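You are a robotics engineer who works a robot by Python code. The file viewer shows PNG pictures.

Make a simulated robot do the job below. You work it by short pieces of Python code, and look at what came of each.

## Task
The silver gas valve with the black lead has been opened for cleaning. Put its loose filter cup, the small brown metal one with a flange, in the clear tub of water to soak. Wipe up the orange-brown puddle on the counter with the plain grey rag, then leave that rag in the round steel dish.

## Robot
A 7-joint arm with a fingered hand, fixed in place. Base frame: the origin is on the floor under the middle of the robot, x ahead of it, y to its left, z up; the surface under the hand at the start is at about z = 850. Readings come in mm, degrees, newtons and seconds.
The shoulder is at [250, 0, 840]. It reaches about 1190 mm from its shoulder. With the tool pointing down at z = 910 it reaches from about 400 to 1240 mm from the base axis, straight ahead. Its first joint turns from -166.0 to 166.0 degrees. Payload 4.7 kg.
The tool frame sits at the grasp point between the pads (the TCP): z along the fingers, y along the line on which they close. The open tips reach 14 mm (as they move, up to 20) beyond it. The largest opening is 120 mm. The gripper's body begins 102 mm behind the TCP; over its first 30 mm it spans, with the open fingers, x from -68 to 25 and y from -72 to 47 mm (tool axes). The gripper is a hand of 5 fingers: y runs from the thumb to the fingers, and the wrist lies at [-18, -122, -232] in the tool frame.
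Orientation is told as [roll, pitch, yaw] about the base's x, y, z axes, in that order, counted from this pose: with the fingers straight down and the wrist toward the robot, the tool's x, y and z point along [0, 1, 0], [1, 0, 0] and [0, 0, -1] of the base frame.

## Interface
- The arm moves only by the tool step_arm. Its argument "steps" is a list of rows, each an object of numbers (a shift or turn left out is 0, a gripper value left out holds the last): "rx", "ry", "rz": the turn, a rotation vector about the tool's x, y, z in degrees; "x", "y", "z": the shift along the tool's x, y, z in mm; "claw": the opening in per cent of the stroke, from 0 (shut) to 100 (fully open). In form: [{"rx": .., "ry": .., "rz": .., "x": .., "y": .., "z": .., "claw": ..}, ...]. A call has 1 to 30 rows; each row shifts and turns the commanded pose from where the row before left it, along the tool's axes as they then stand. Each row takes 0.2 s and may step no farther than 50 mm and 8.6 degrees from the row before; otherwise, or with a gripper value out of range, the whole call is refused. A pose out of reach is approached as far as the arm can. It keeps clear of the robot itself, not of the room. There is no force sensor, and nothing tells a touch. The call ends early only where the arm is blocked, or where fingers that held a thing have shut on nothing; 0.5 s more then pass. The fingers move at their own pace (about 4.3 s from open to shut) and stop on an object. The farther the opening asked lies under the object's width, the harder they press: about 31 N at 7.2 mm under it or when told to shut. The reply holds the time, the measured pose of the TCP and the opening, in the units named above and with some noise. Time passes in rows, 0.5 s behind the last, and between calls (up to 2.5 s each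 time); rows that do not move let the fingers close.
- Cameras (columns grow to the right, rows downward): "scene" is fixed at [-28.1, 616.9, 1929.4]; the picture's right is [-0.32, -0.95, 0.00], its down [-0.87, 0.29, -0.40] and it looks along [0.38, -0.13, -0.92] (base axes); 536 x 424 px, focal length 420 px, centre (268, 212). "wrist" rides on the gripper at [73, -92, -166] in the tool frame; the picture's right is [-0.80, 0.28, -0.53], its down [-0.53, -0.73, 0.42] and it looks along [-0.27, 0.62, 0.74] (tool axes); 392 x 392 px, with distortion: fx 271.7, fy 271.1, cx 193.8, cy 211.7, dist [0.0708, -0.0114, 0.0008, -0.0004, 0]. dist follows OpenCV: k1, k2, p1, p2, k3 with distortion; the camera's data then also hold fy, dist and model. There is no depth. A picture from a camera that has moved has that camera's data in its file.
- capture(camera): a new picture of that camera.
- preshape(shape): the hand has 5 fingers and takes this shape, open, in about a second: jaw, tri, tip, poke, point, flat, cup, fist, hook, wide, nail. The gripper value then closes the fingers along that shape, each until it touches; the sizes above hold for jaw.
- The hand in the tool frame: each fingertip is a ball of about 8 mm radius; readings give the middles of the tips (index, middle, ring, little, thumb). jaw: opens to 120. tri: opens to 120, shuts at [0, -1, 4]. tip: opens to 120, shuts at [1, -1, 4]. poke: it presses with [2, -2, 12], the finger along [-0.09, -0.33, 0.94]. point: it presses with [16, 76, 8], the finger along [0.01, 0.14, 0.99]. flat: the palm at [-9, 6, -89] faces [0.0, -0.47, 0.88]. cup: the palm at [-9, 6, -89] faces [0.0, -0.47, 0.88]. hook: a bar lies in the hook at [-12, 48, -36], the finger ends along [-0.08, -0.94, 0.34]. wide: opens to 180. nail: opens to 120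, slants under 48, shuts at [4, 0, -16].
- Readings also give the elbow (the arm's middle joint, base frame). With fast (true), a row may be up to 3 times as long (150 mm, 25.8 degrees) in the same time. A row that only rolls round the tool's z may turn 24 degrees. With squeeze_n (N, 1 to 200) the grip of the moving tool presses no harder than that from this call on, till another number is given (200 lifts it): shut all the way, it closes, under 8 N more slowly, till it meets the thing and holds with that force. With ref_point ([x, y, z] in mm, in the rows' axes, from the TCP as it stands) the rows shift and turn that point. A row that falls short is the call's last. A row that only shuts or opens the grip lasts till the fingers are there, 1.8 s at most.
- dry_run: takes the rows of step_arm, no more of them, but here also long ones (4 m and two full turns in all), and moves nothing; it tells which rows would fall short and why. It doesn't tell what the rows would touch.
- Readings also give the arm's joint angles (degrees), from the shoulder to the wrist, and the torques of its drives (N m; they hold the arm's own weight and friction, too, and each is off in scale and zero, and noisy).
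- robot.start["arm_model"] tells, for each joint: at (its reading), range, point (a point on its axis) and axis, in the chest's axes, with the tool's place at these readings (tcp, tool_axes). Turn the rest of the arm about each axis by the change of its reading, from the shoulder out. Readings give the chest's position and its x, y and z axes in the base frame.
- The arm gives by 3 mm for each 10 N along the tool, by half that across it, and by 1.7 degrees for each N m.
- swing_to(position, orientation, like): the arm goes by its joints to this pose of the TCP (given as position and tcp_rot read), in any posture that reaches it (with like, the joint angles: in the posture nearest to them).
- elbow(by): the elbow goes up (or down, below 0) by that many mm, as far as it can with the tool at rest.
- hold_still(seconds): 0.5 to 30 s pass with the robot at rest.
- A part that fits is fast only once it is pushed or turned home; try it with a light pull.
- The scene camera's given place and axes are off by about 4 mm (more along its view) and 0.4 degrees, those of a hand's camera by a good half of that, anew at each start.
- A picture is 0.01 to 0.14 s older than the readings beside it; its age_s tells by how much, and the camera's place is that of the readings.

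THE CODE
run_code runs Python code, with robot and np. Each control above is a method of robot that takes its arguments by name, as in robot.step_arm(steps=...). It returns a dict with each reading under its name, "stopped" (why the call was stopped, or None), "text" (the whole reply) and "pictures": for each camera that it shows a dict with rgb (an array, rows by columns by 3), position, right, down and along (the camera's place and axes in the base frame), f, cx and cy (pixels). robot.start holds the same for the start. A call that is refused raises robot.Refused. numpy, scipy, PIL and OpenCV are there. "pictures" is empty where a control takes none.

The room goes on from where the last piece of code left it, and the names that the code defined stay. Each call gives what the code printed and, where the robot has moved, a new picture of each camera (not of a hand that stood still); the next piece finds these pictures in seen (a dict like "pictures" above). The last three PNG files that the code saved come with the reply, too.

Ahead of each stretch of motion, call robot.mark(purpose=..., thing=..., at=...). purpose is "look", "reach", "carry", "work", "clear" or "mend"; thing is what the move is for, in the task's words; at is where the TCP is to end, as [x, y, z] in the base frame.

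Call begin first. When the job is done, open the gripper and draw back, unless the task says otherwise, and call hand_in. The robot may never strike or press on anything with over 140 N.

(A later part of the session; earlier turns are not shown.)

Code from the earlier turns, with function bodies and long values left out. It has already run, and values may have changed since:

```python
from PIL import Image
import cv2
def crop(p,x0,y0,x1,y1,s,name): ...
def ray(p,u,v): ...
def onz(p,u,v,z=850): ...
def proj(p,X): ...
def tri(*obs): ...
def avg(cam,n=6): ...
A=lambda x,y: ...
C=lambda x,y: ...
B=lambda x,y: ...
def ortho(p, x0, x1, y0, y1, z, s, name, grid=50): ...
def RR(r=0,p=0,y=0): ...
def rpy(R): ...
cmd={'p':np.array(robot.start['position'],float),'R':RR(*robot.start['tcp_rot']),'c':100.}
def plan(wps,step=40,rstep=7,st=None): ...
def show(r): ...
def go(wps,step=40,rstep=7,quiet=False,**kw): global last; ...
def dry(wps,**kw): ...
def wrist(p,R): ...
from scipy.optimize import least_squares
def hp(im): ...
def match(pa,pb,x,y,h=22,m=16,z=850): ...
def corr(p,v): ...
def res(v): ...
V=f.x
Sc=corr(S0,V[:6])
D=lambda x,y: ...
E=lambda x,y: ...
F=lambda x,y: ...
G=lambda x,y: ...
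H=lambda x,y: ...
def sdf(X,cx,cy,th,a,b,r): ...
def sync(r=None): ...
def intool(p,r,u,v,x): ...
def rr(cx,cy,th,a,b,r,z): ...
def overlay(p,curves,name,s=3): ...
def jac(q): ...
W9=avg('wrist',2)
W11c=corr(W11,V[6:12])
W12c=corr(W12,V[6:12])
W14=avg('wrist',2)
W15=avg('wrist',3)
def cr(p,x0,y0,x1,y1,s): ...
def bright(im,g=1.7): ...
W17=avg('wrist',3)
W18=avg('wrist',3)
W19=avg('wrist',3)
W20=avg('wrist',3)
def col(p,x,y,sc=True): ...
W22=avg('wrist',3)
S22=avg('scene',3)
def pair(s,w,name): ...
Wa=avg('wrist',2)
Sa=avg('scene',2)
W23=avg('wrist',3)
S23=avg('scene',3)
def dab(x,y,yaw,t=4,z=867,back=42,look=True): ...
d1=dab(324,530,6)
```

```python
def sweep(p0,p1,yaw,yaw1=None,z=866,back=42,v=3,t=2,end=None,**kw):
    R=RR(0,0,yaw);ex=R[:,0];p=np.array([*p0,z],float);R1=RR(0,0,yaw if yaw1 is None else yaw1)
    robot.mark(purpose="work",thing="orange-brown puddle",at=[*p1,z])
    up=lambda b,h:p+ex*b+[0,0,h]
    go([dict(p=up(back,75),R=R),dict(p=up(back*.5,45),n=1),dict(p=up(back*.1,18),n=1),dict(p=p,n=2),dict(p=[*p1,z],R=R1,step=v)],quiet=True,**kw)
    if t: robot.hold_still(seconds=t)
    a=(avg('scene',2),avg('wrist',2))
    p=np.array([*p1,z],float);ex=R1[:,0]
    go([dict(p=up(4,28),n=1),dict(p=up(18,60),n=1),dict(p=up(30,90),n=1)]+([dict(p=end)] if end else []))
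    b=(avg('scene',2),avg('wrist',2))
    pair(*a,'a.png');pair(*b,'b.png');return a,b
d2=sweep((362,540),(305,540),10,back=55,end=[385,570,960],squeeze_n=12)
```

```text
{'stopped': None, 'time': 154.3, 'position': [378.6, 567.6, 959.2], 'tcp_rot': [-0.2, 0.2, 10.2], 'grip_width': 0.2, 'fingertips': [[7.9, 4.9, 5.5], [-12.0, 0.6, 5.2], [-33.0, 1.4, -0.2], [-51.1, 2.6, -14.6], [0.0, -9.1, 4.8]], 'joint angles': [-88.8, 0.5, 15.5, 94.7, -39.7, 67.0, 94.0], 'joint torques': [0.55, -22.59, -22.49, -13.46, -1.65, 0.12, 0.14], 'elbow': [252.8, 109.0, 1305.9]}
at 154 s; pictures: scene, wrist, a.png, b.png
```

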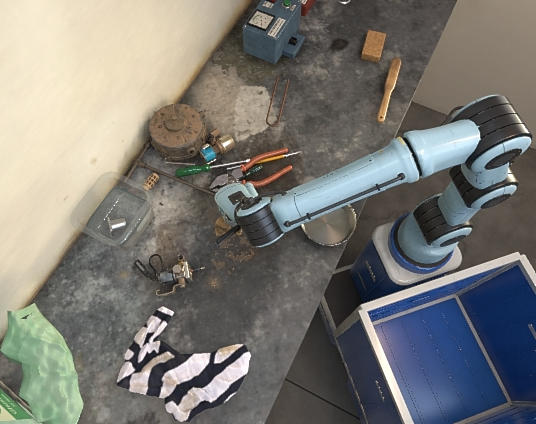

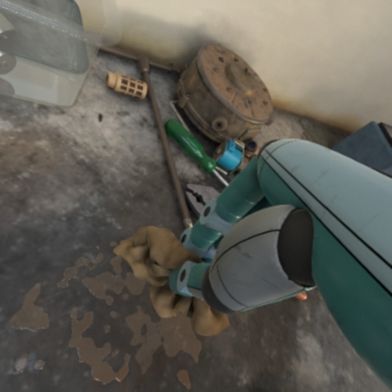

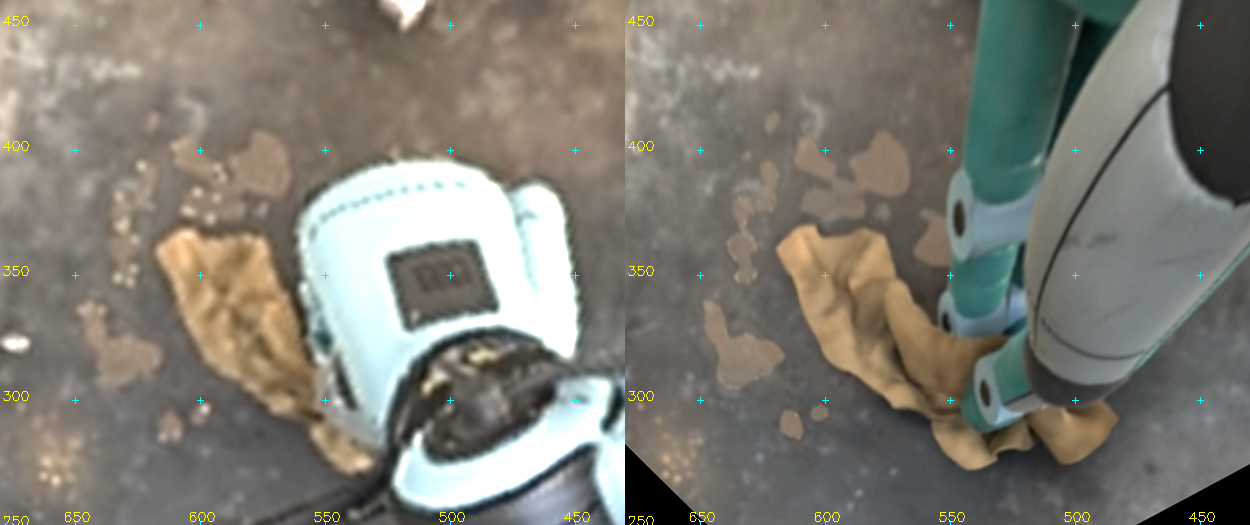

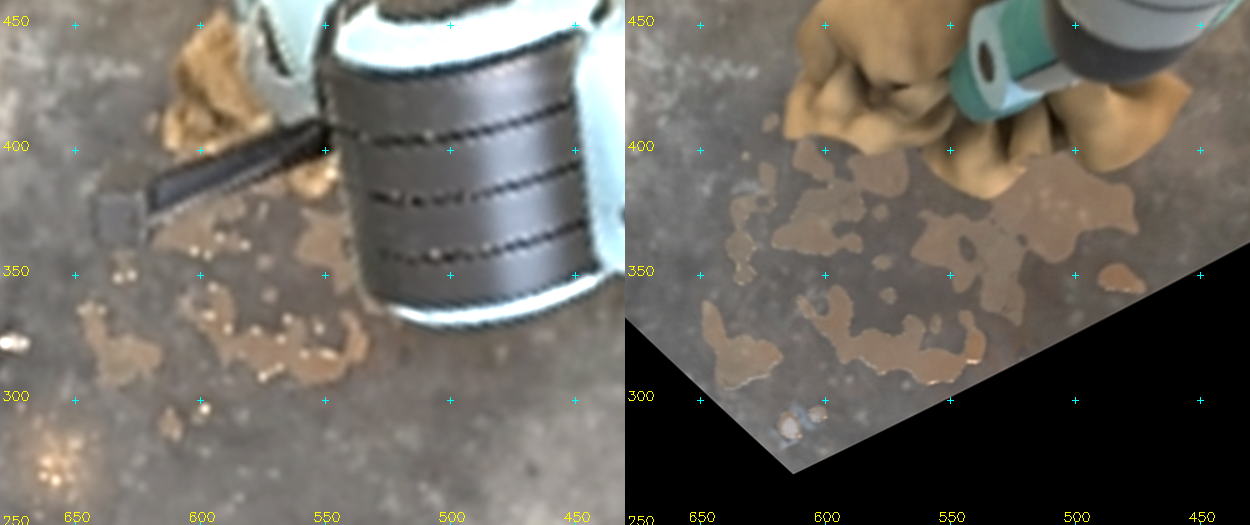

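```python
robot.mark(purpose="work",thing="orange-brown puddle",at=[350,512,861])
go([dict(p=[395,440,950]),dict(p=[398,436,922],n=1),dict(p=[400,480,895],n=3),dict(p=[402,514,875],n=3),dict(p=[402,516,861],n=2)],squeeze_n=20)
Wa=avg('wrist',2);Sa=avg('scene',2)
go([dict(p=[350,512,861],step=6)])
W24=avg('wrist',3);S24=avg('scene',3)
pair(Sa,Wa,'a.png');pair(S24,W24,'b.png')
```

```text
{'stopped': None, 'time': 157.3, 'position': [395.6, 514.7, 866.0], 'tcp_rot': [0.1, -0.2, 10.1], 'grip_width': 0.2, 'fingertips': [[2.9, 6.6, 6.5], [-12.0, 0.6, 5.2], [-33.0, 1.4, -0.2], [-51.1, 2.6, -14.6], [0.0, -9.1, 4.8]], 'joint angles': [-86.5, -3.8, 20.3, 107.6, -45.4, 55.6, 103.1], 'joint torques': [1.23, -13.91, -16.01, -8.99, -0.57, -0.36, 0.17], 'elbow': [258.0, 92.9, 1303.5]}
{'stopped': None, 'time': 159.6, 'position': [347.5, 511.4, 864.5], 'tcp_rot': [0.1, -0.4, 10.1], 'grip_width': 0.2, 'fingertips': [[2.9, 6.6, 6.5], [-12.0, 0.6, 5.2], [-33.0, 1.4, -0.2], [-51.1, 2.6, -14.6], [0.0, -9.1, 4.8]], 'joint angles': [-92.7, -4.4, 20.8, 107.9, -44.6, 59.1, 107.6], 'joint torques': [-1.21, -13.83, -16.55, -8.07, 0.38, -0.28, 0.11], 'elbow': [244.4, 90.8, 1304.1]}
at 160 s; pictures: scene, wrist, a.png, b.png
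```

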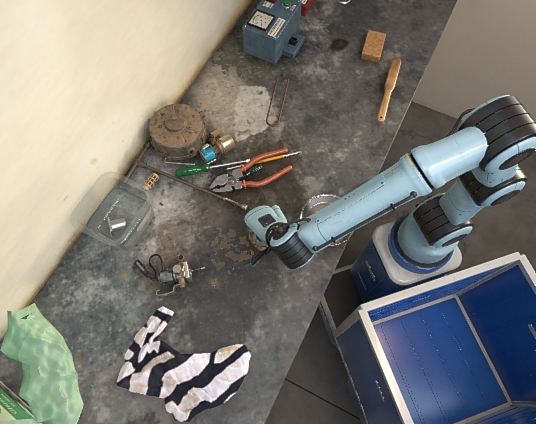

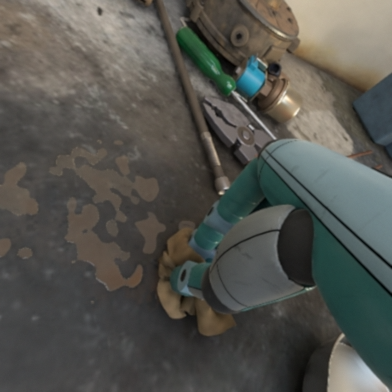

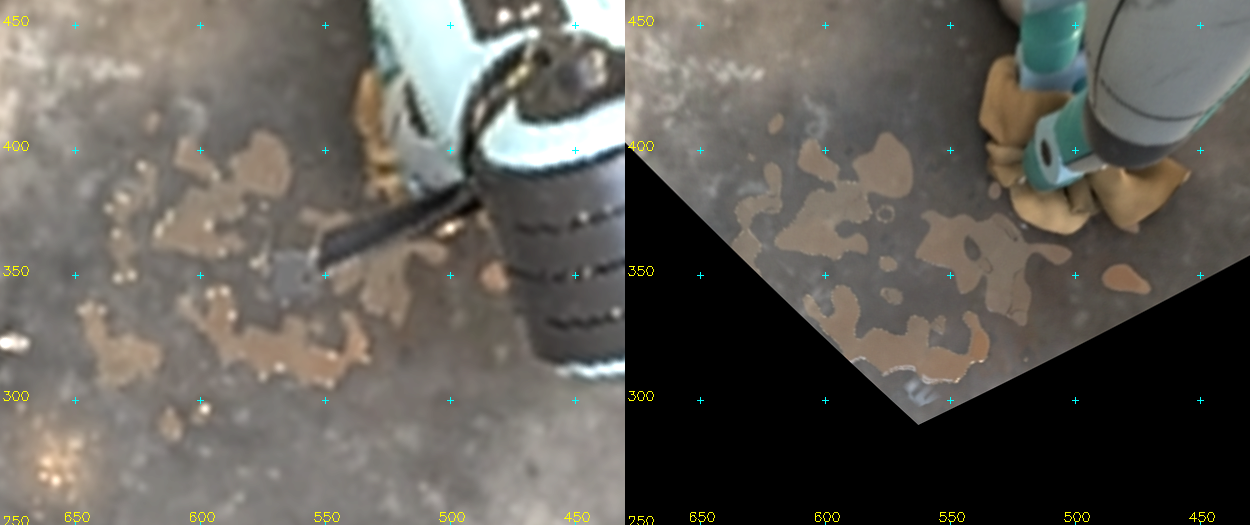

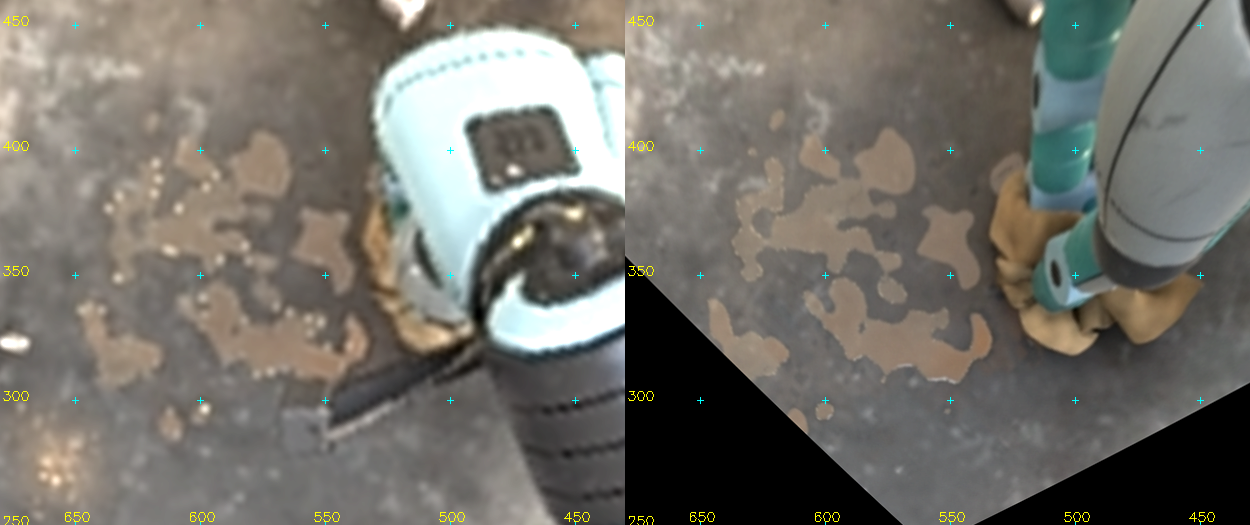

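```python
robot.mark(purpose="work",thing="orange-brown puddle",at=[325,628,861])
go([dict(p=[324,530,861],step=6),dict(p=[322,580,861],R=RR(0,0,0),step=6),dict(p=[326,628,861],R=RR(0,0,-5),step=6),dict(p=[326,628,868],n=4),dict(n=5)][:3])
go([dict(p=[326,628,868],n=4),dict(n=5),dict(p=[330,615,910],n=2),dict(p=[345,600,955],n=2),dict(p=[405,590,970],R=RR(0,0,5),n=2)],quiet=True)
robot.hold_still(seconds=4)
W25=avg('wrist',3);S25=avg('scene',3)
pair(S25,W25,'b.png')
Image.fromarray(bright(cr(W25,0,200,280,392,4))).save('c.png')
```

```text
{'stopped': None, 'time': 164.9, 'position': [321.1, 625.0, 865.4], 'tcp_rot': [0.2, -0.3, -4.9], 'grip_width': 0.2, 'fingertips': [[2.9, 6.6, 6.5], [-12.0, 0.6, 5.2], [-33.0, 1.4, -0.2], [-51.1, 2.6, -14.6], [0.0, -9.1, 4.8]], 'joint angles': [-95.0, 13.6, 17.3, 87.3, -38.5, 73.3, 115.2], 'joint torques': [1.89, -20.79, -19.17, -9.68, -0.68, -1.02, 0.22], 'elbow': [234.5, 217.2, 1262.3]}
at 172 s; pictures: scene, wrist, b.png, c.png
```

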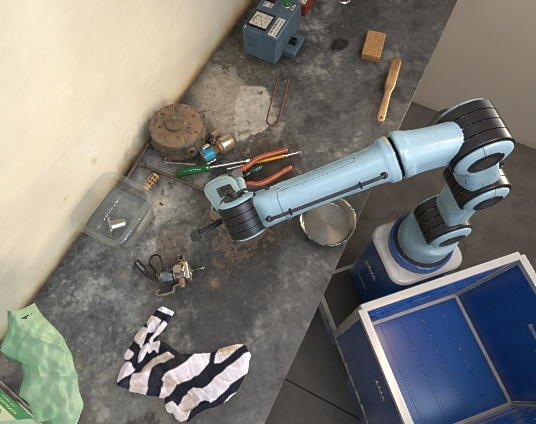

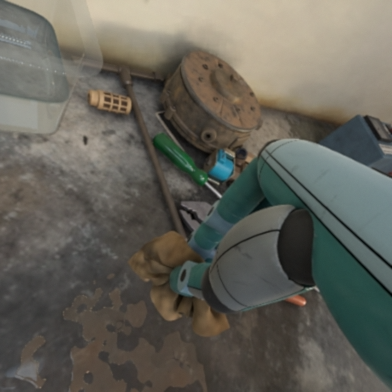

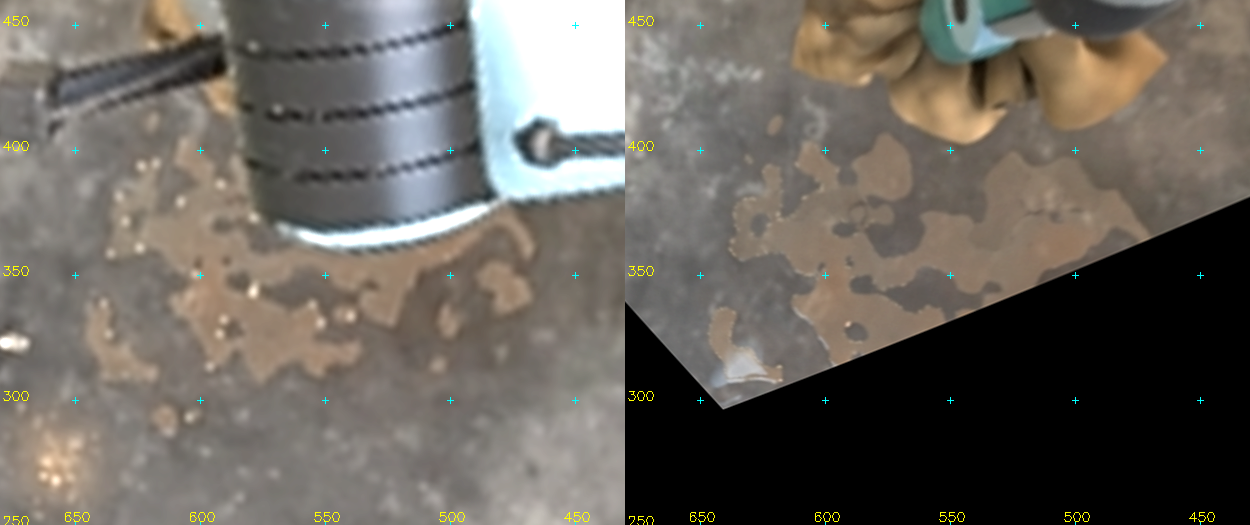

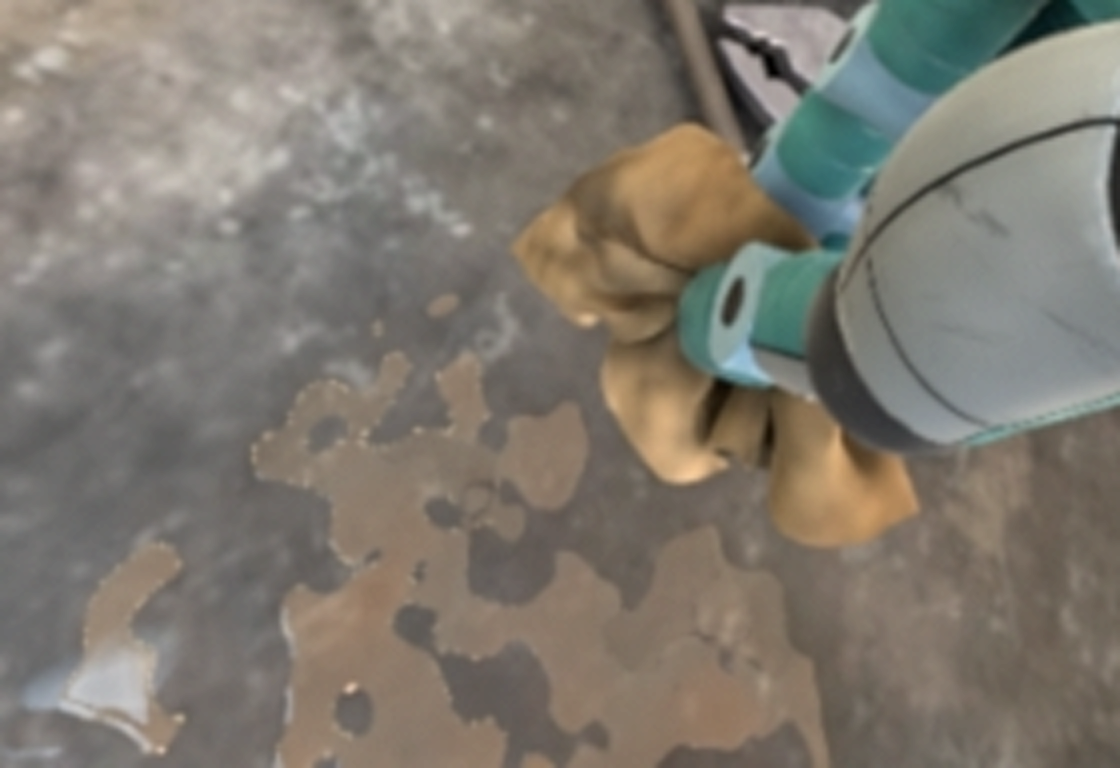

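```python
robot.hold_still(seconds=25)
W26=avg('wrist',3);S26=avg('scene',3)
pair(S26,W26,'b.png')
Image.fromarray(bright(cr(W26,0,200,280,392,4))).save('c.png')
lin=lambda a:np.where(a/255<.04045,a/255/12.92,((a/255+.055)/1.055)**2.4)
W9c=corr(W9,V[6:12])
for q,(x,y0,y1) in [(W9c,(338,580,606)),(W11c,(338,580,606)),(W12c,(345,492,520))]:
    o=lin(ortho(q,x-2,x+2,y0,y1,849,1,None,0).astype(float)).mean(0);print(((o[:,0]-o[:,2])*1000).round())
o=lin(ortho(corr(W26,V[6:12]),363,367,480,650,849,.25,None,0).astype(float)).mean(0);print(((o[:,0]-o[:,2])*1000).round())
```

```text
[ 10.  10.  10.  10.   9.   9.  10.  13.  20.  32.  44.  55.  66.  78.  90. 101. 109. 119. 124. 130. 135. 140. 144. 146. 146. 148.]
[  7.   7.   6.   5.   6.   6.   9.  15.  26.  41.  54.  68.  83.  98. 109. 119. 127. 136. 141. 147. 150. 155. 157. 159. 161. 161.]
[101. 102. 100.  99. 100.  98.  95.  95.  93.  90.  89.  87.  83.  80.  75.  70.  62.  53.  43.  32.  15.   8.  10.  14.  20.  25.  27.  25.]
[ 3.  4.  4. 13. 23. 20. 29. 28. 26. 29. 29. 31. 34. 28. 19. 28. 21.  6.  6.  7.  8.  7. 29. 35. 35. 31. 29. 26. 24. 24. 28. 28. 32. 38. 44. 44. 47.
 46. 43. 35. 18. 12.]
at 197 s; pictures: scene, wrist, b.png, c.png
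```

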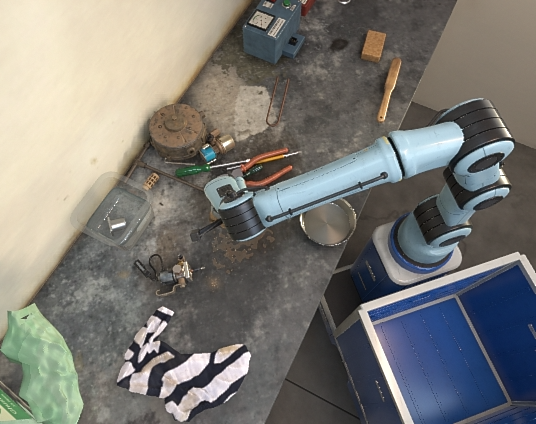

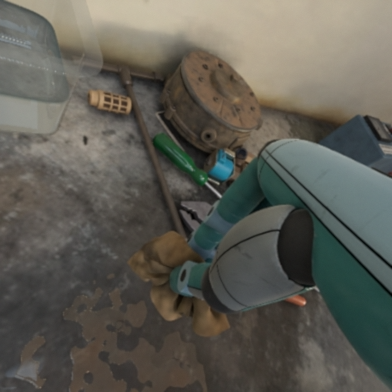

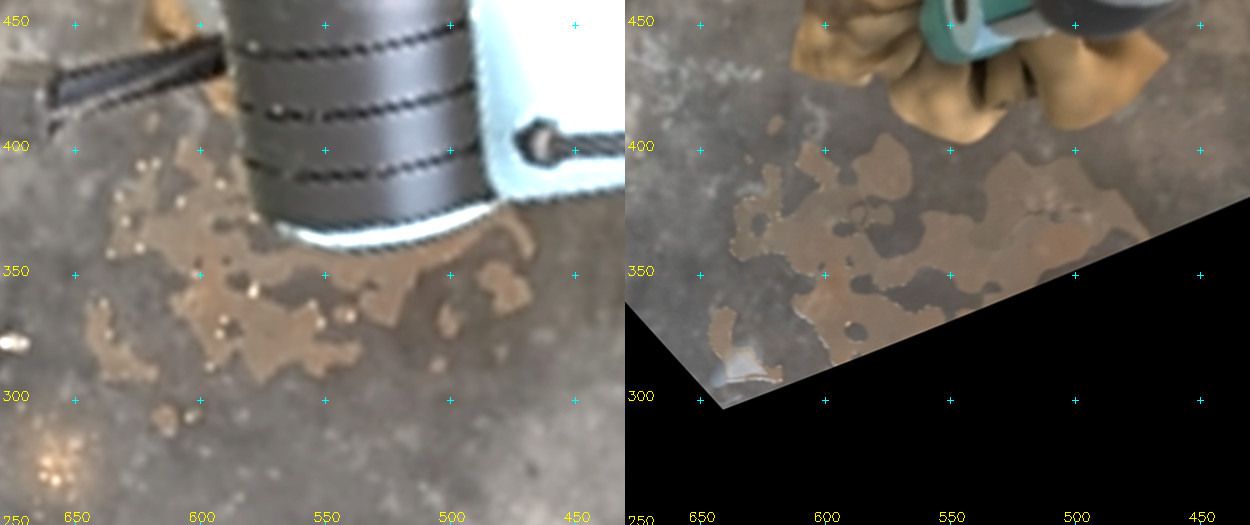

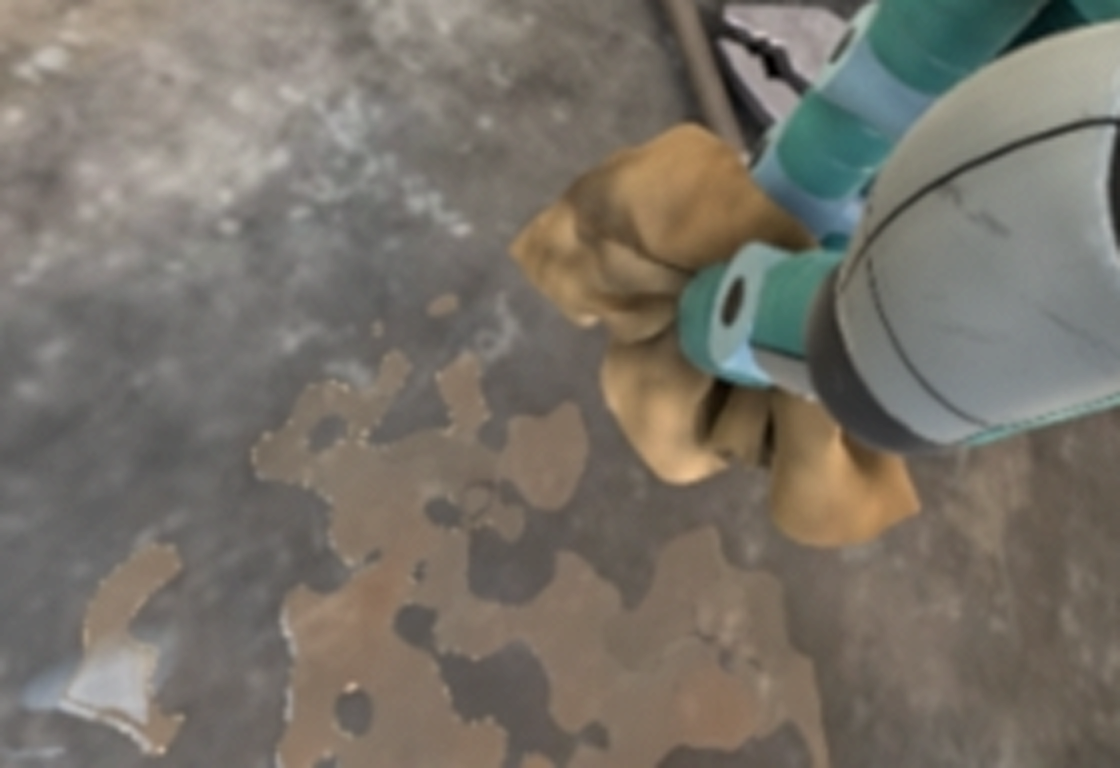

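```python
w=[dict(p=[345,295,965],R=RR(0,0,-10))]
dry(w+[dict(p=[330,245,925]),dict(p=[338,335,860])])
robot.mark(purpose="carry",thing="plain grey rag",at=[345,295,965])
go(w,step=35)
W27=avg('wrist',3);S27=avg('scene',6)
go([dict(c=0,n=1),dict(n=15)],squeeze_n=200)
W28=avg('wrist',3)
Image.fromarray(np.hstack([cr(p,30,190,260,392,3) for p in (W27,W28)])).save('a.png')
Image.fromarray(bright(ortho(corr(S27,V[:6]),230,460,400,700,848,3.5,None))).save('b.png')
```

```text
13 every row is in reach
fingertips at the last pose, as now bent (base frame): [[340.0, 334.0, 853.0], [330.0, 320.0, 854.0], [328.0, 300.0, 859.0], [327.0, 282.0, 873.0], [324.0, 334.0, 855.0]]
{'stopped': None, 'time': 199.8, 'position': [336.5, 292.3, 962.8], 'tcp_rot': [0.1, 0.0, -9.9], 'grip_width': 0.2, 'fingertips': [[2.9, 6.6, 6.5], [-12.0, 0.6, 5.2], [-33.0, 1.4, -0.2], [-51.1, 2.6, -14.6], [0.0, -9.1, 4.8]], 'joint angles': [-97.0, -28.6, 17.1, 121.4, -35.5, 83.9, 115.4], 'joint torques': [1.54, -3.36, -16.25, -13.82, -1.49, 0.73, 0.18], 'elbow': [267.3, -124.0, 1301.3]}
{'stopped': None, 'time': 203.3, 'position': [336.5, 292.5, 963.0], 'tcp_rot': [-0.1, 0.0, -10.0], 'grip_width': 0.2, 'fingertips': [[7.9, 6.2, 6.4], [-13.9, -3.3, 3.2], [-33.0, 1.4, -0.2], [-51.1, 2.6, -14.6], [1.4, -7.2, 3.7]], 'joint angles': [-97.0, -28.5, 17.1, 121.3, -35.4, 84.0, 115.2], 'joint torques': [1.42, -4.8, -14.94, -12.95, -1.63, 0.69, 0.11], 'elbow': [262.7, -118.1, 1301.0]}
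at 203 s; pictures: scene, wrist, a.png, b.png
```

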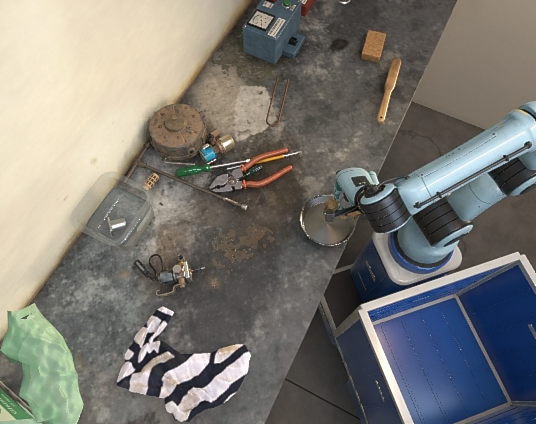

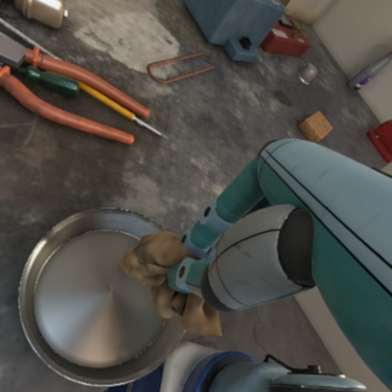

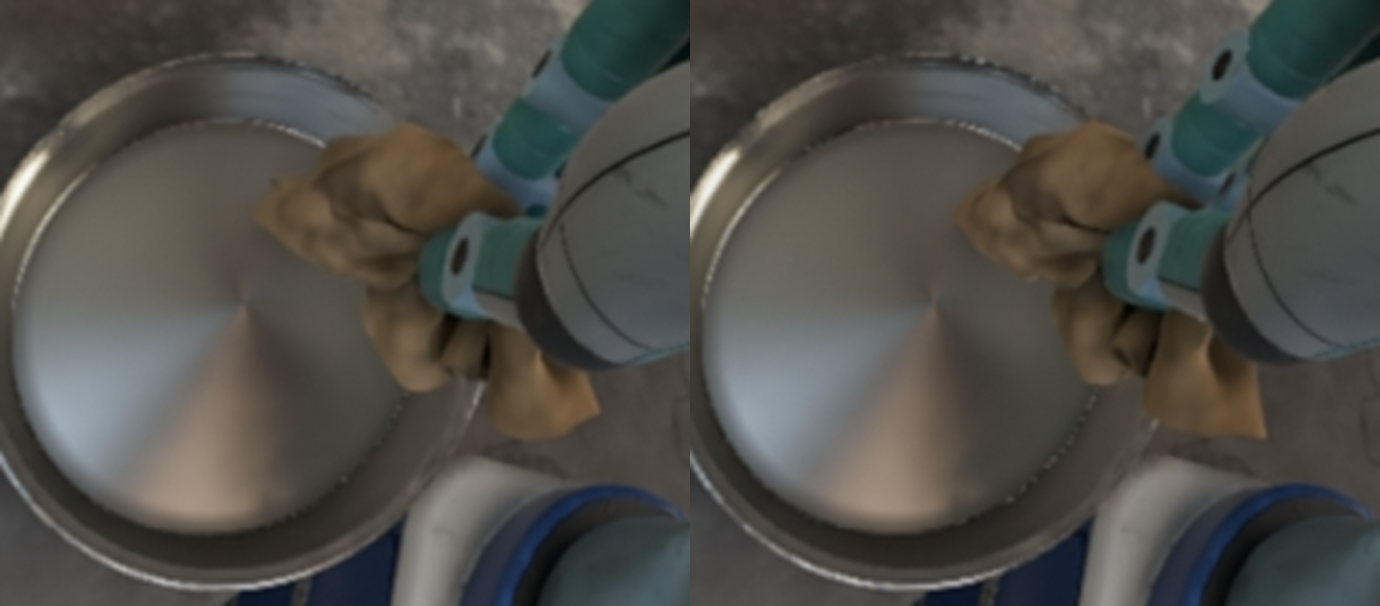

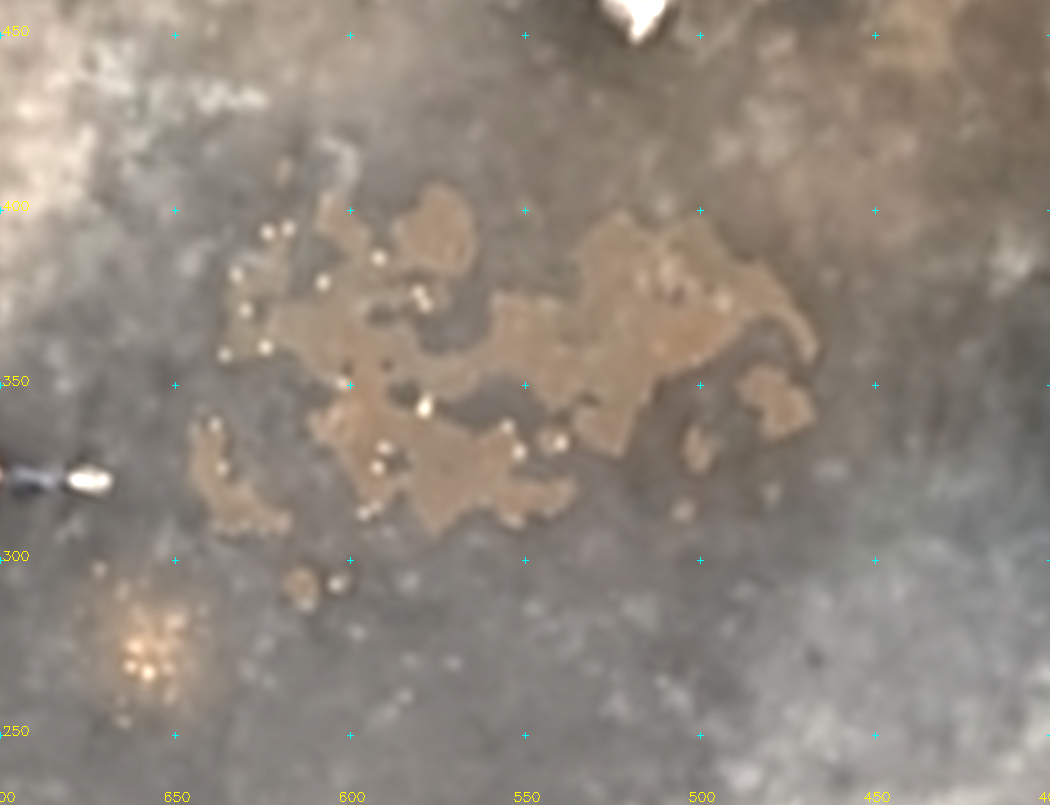

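```python
seq=[('41',W14),('49',W15),('75',W17),('88',W18),('98',W19),('105',W20),('138',W23),('143',d1[0][1]),('145',d1[1][1]),('154',d2[1][1]),('160',W24),('197',W26)]
T=[]
for n,p in seq:
    o=lin(ortho(corr(p,V[6:12]),270,430,460,660,849,2,None,0).astype(float))+1e-4
    o=cv2.GaussianBlur(o,(0,0),1.2)
    m=np.log(o[...,0]/o[...,2])
    im=cv2.applyColorMap(((m+.1)/1.4*255).clip(0,255).astype(np.uint8),cv2.COLORMAP_TURBO)[...,::-1].copy()
    cv2.putText(im,n,(5,20),0,.7,(255,255,255),2);T.append(im)
Image.fromarray(np.vstack([np.hstack(T[i:i+3]) for i in range(0,12,3)])).save('a.png')
```

```text
at 203 s; pictures: a.png
```

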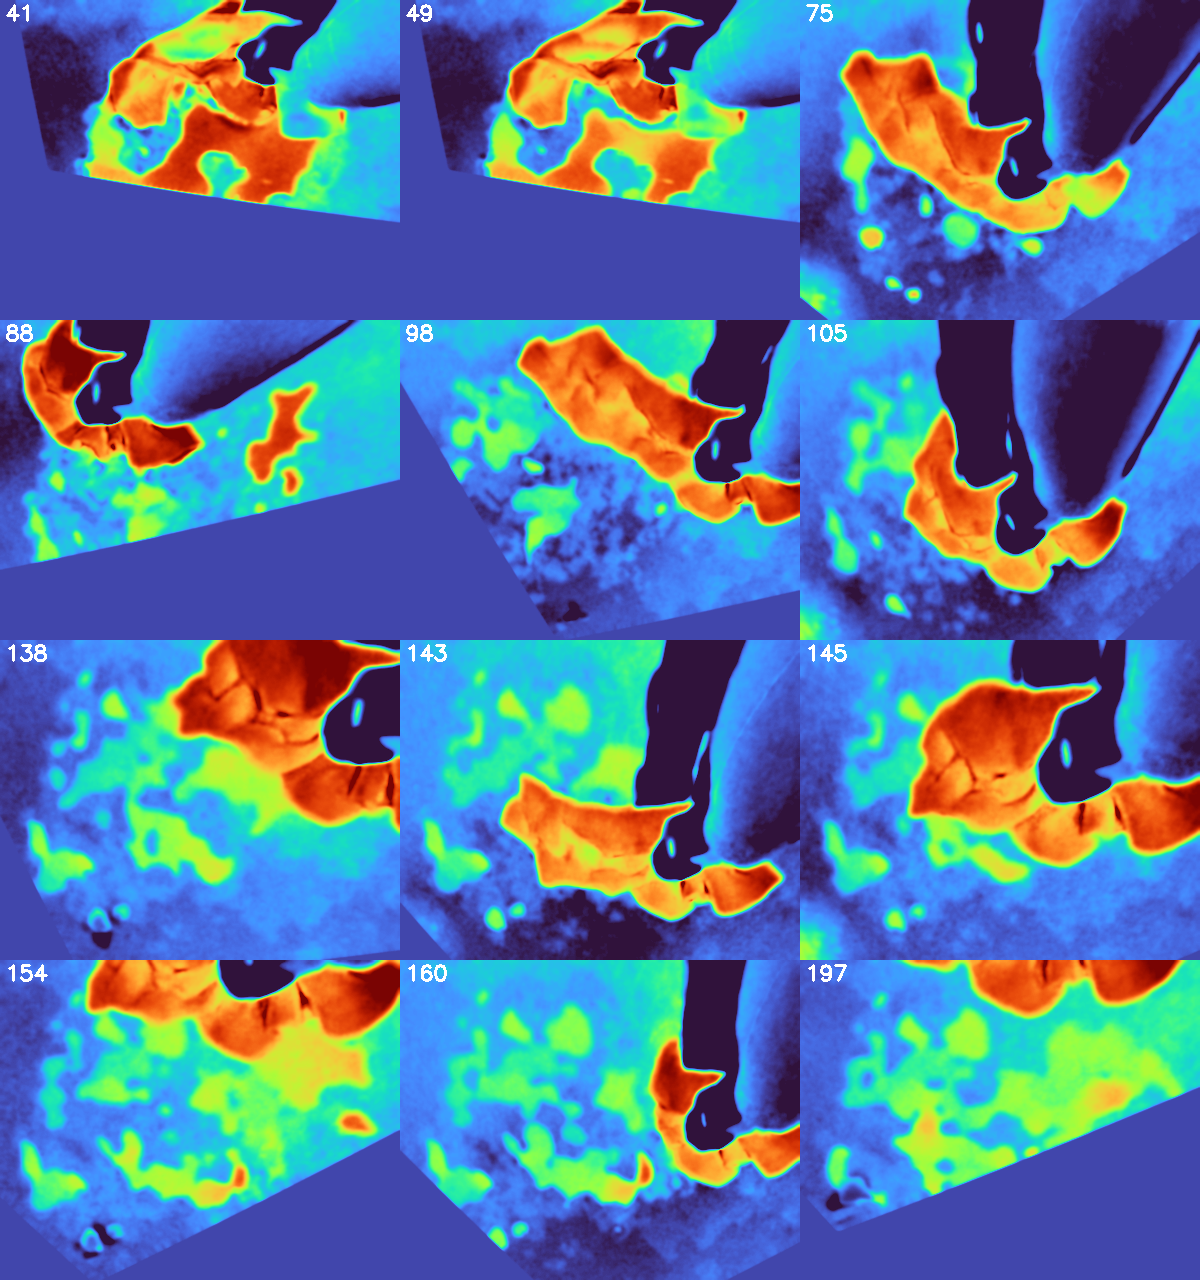

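```python
W28c=corr(W28,V[6:12])
print('dish centre',tri((W28c,111.3,289.5),(Sc,*A(1070,295))))
rimp=[(W28c,u) for u in [(19,295),(40,240),(105,208),(150,222),(45,362),(105,386),(150,373)]]+[(Sc,A(*q)) for q in [(960,275),(1060,176),(1186,280),(1085,384),(995,200),(1160,215),(1000,355)]]
f=least_squares(lambda v:[np.linalg.norm(onz(p,*u,v[2])[:2]-v[:2])-v[3] for p,u in rimp],[338,317,885,75]);DISH=f.x;print(f.x,f.fun.round(1))
sync()
robot.mark(purpose="work",thing="plain grey rag",at=[343,335,856])
go([dict(p=[332,262,925],n=2),dict(p=[338,305,900],n=3),dict(p=[343,333,878],n=3),dict(p=[343,335,866],n=2),dict(p=[343,335,856],n=3),dict(n=12)])
W29=avg('wrist',3)
go([dict(p=[343,333,885],n=1),dict(p=[343,305,935],n=2),dict(p=[360,290,975],n=1)])
W30=avg('wrist',3)
Image.fromarray(np.hstack([cr(p,10,170,260,392,2.8) for p in (W29,W30)])).save('a.png')
```

```text
dish centre (array([347.3, 309.4, 826.4]), [np.float64(1.4), np.float64(1.4)])
[339.0991814  316.65029311 881.16589082  76.4616571 ] [-0.4  0.7  1.2 -2.1 -0.8 -0.1  1.1  0.2 -0.2 -0.6 -0.3  0.3  1.  -0.1]
{'stopped': None, 'time': 208.4, 'position': [345.9, 338.8, 878.3], 'tcp_rot': [1.3, -0.4, -10.0], 'grip_width': 0.2, 'fingertips': [[8.3, 7.7, 6.0], [-13.9, -3.3, 3.2], [-33.0, 1.4, -0.2], [-51.1, 2.6, -14.6], [1.4, -7.2, 3.7]], 'joint angles': [-95.0, -21.0, 21.0, 123.4, -38.7, 71.4, 123.1], 'joint torques': [0.57, 8.17, 3.55, 6.98, 4.12, -2.14, -0.5], 'elbow': [256.1, -43.3, 1310.1]}
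{'stopped': None, 'time': 209.8, 'position': [362.1, 290.8, 974.1], 'tcp_rot': [0.0, 0.0, -10.0], 'grip_width': 0.2, 'fingertips': [[8.3, 7.7, 6.0], [-13.9, -3.3, 3.2], [-33.0, 1.4, -0.2], [-51.1, 2.6, -14.6], [1.4, -7.2, 3.7]], 'joint angles': [-92.3, -27.9, 14.2, 122.0, -36.4, 82.5, 110.7], 'joint torques': [1.05, -3.81, -15.09, -13.52, -1.72, 0.58, 0.16], 'elbow': [254.4, -127.1, 1302.8]}
at 210 s; pictures: scene, wrist, a.png
```

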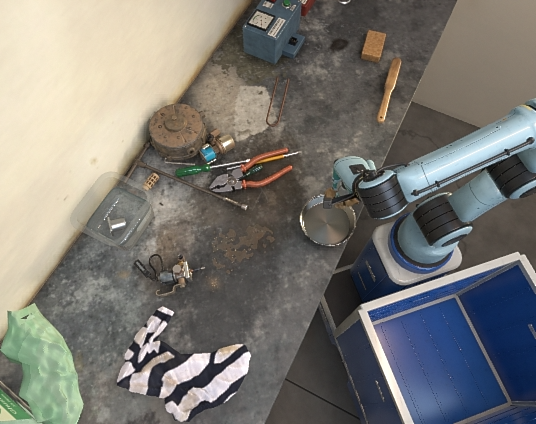

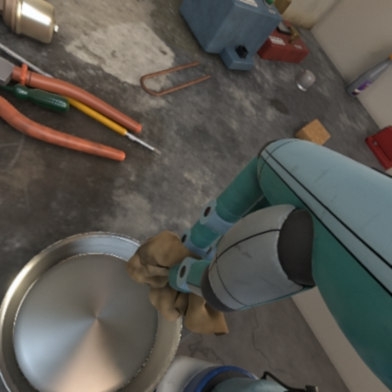

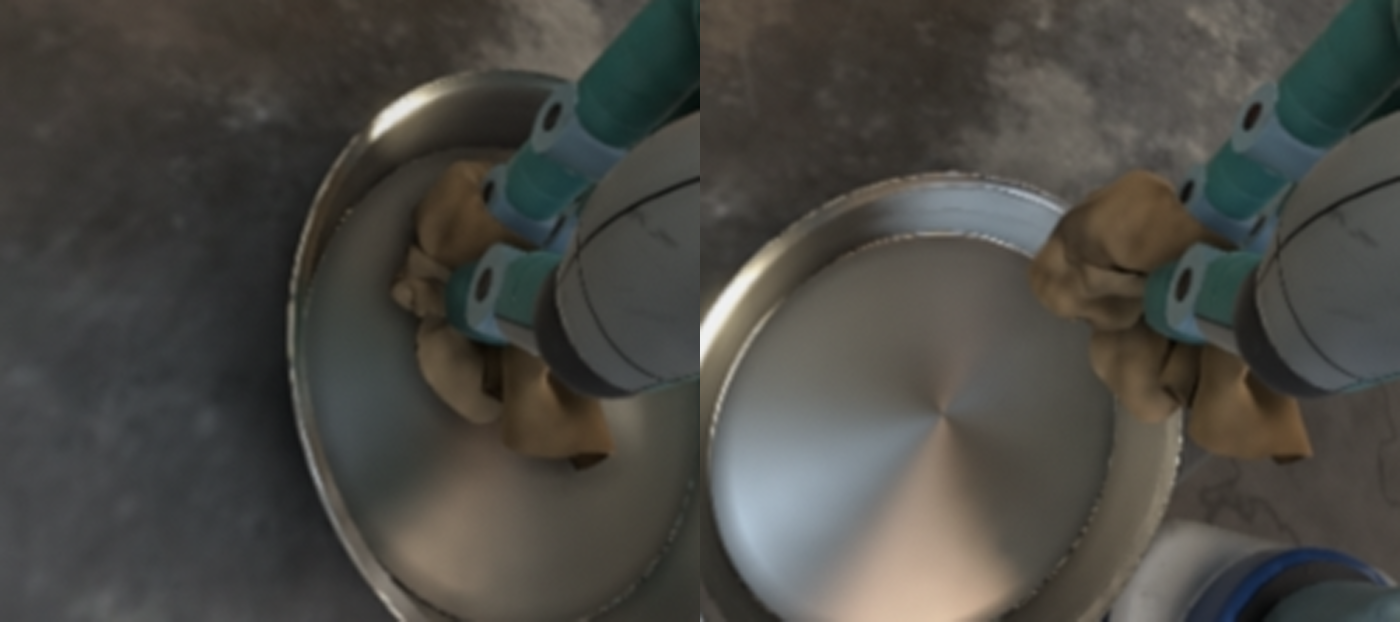

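```python
import time
def trail(a,b,z=870,v=2.5,yawoff=16,L=100,**kw):
    # tail tip goes from a to b
    a=np.array(a,float);b=np.array(b,float);d=(a-b)/np.linalg.norm(a-b)
    yaw=-np.degrees(np.arctan2(d[0],d[1]))+yawoff;R=RR(0,0,yaw)
    robot.mark(purpose="work",thing="orange-brown puddle",at=[*(b-L*d).round(),z])
    go([dict(p=[*(a-35*d),950],R=R),dict(p=[*(a-55*d),915],n=2),dict(p=[*(a-85*d),890],n=2),dict(p=[*(a-L*d),z],n=2)],quiet=True,**kw)
    rows,st=plan([dict(p=[*(b-L*d),z],step=v)])
    for i in range(0,len(rows),30):
        r=robot.step_arm(steps=rows[i:i+30])
        if r['stopped']: print(r['text']);break
    cmd.update(st);globals()['last']=r;show(r);return d
sync()
d=trail((405,648),(305,520),squeeze_n=15)
robot.hold_still(seconds=3)
W31=avg('wrist',3);S31=avg('scene',6)
def big(s,name): Image.fromarray(bright(ortho(corr(s,V[:6]),230,460,400,700,848,3.5,None))).save(name)
big(S31,'b.png');Image.fromarray(bright(cr(W31,0,100,300,392,3.3))).save('c.png')
```

```text
{'stopped': None, 'time': 227.3, 'position': [243.6, 442.3, 872.1], 'tcp_rot': [0.0, -0.2, -21.9], 'grip_width': 0.2, 'fingertips': [[10.3, 6.0, 6.3], [-12.8, -1.6, 3.3], [-33.0, 1.4, -0.2], [-51.1, 2.6, -14.6], [0.8, -7.0, 4.5]], 'joint angles': [-105.1, -3.6, 22.0, 104.3, -29.0, 83.0, 137.4], 'joint torques': [0.86, -19.77, -21.03, -11.01, -1.23, 1.23, 0.2], 'elbow': [222.7, 98.0, 1300.1]}
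at 230 s; pictures: scene, wrist, b.png, c.png
```

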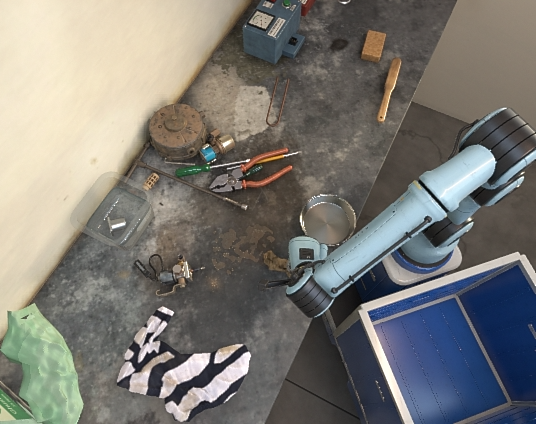

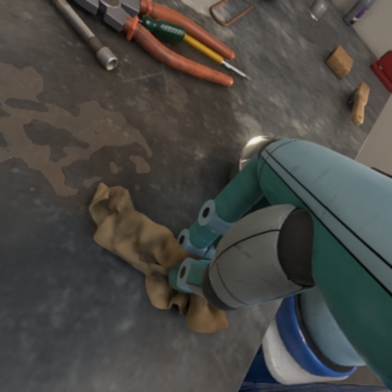

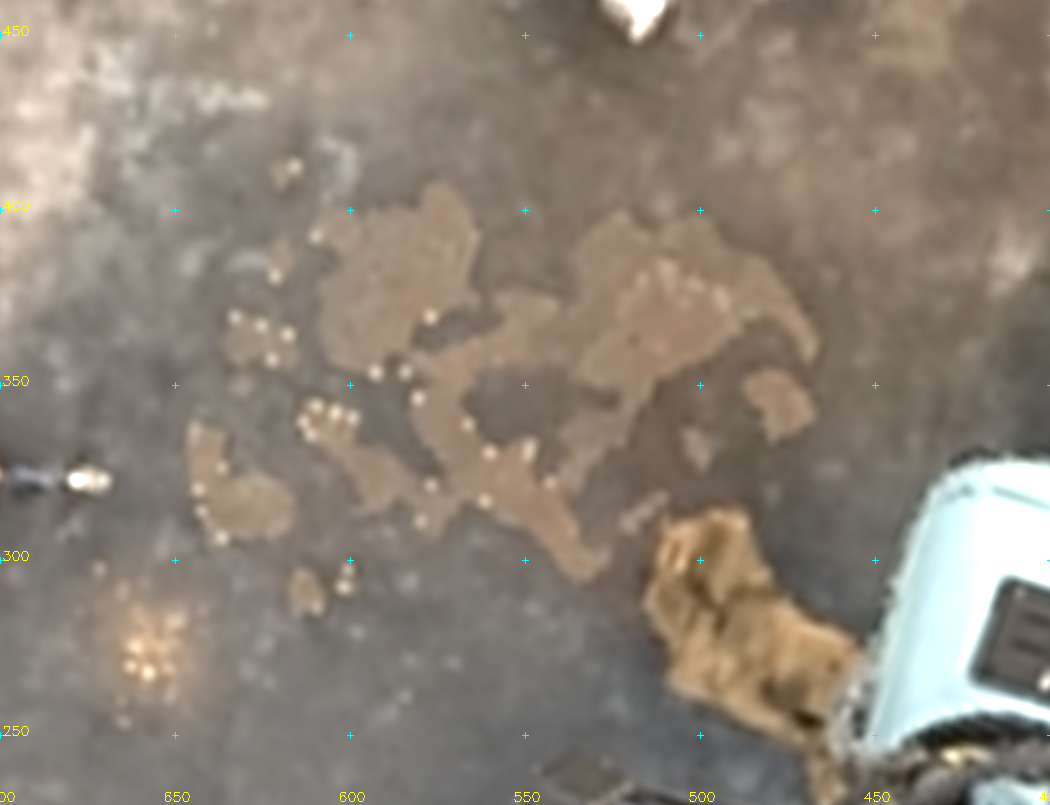

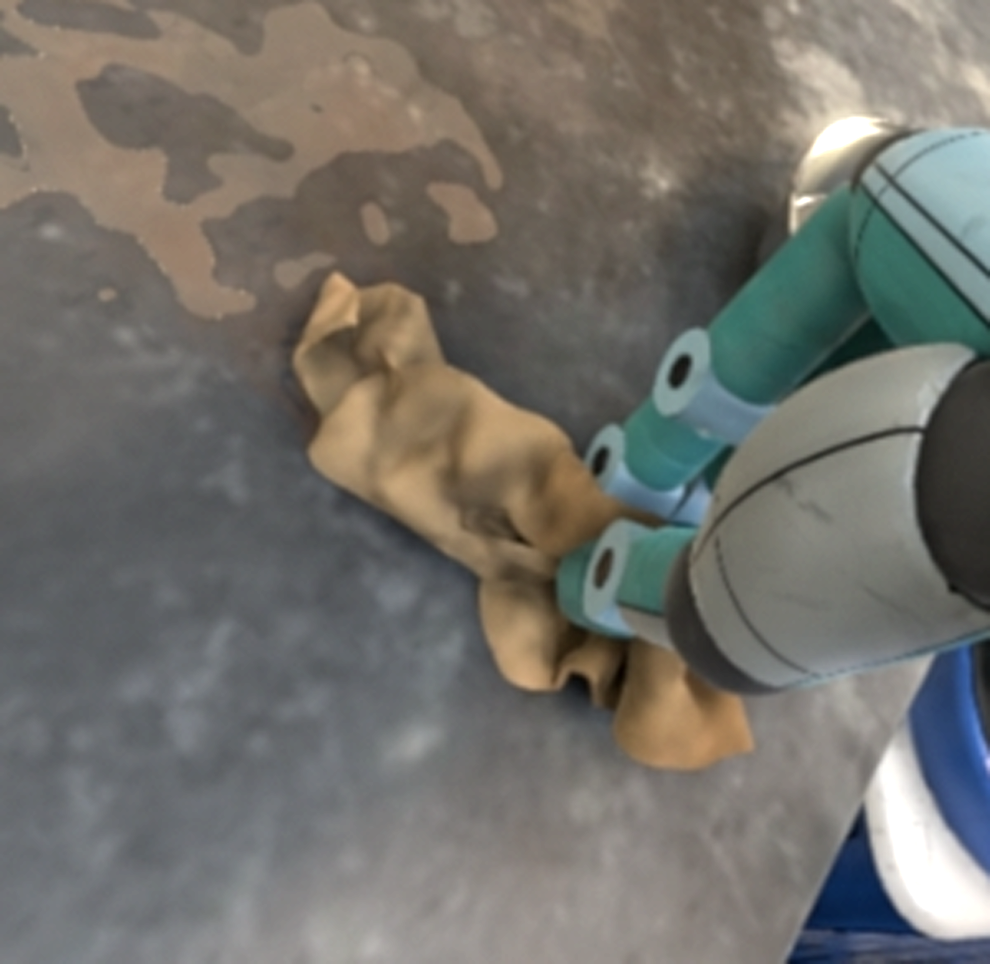

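```python
sync()
robot.mark(purpose="mend",thing="plain grey rag",at=[362,510,868])
R=RR(0,0,16)
go([dict(p=[250,448,905],n=1),dict(p=[270,470,950],n=2),dict(p=[362,560,950],R=R),dict(p=[362,550,915],n=2),dict(p=[362,522,888],n=2),dict(p=[362,510,866],n=2)],quiet=True)
go([dict(c=55,n=1),dict(n=3),dict(p=[362,512,905],n=2),dict(p=[362,570,945],R=RR(0,0,0),n=3)])
W32=avg('wrist',3);S32=avg('scene',3)
pair(S32,W32,'b.png');Image.fromarray(bright(cr(W32,0,150,300,392,3.6))).save('c.png')
```

```text
{'stopped': None, 'time': 237.3, 'position': [361.9, 569.0, 943.9], 'tcp_rot': [0.1, 0.4, -0.1], 'grip_width': 64.5, 'fingertips': [[6.5, 41.1, 5.6], [-12.8, 42.1, 4.5], [-32.5, 41.9, 1.7], [-51.6, 43.3, -14.9], [0.1, -42.3, 3.2]], 'joint angles': [-91.0, 4.0, 14.4, 93.9, -38.7, 72.9, 104.8], 'joint torques': [1.12, -23.17, -22.86, -13.77, -1.57, 0.54, 0.11], 'elbow': [248.2, 135.7, 1302.6]}
at 237 s; pictures: scene, wrist, b.png, c.png
```

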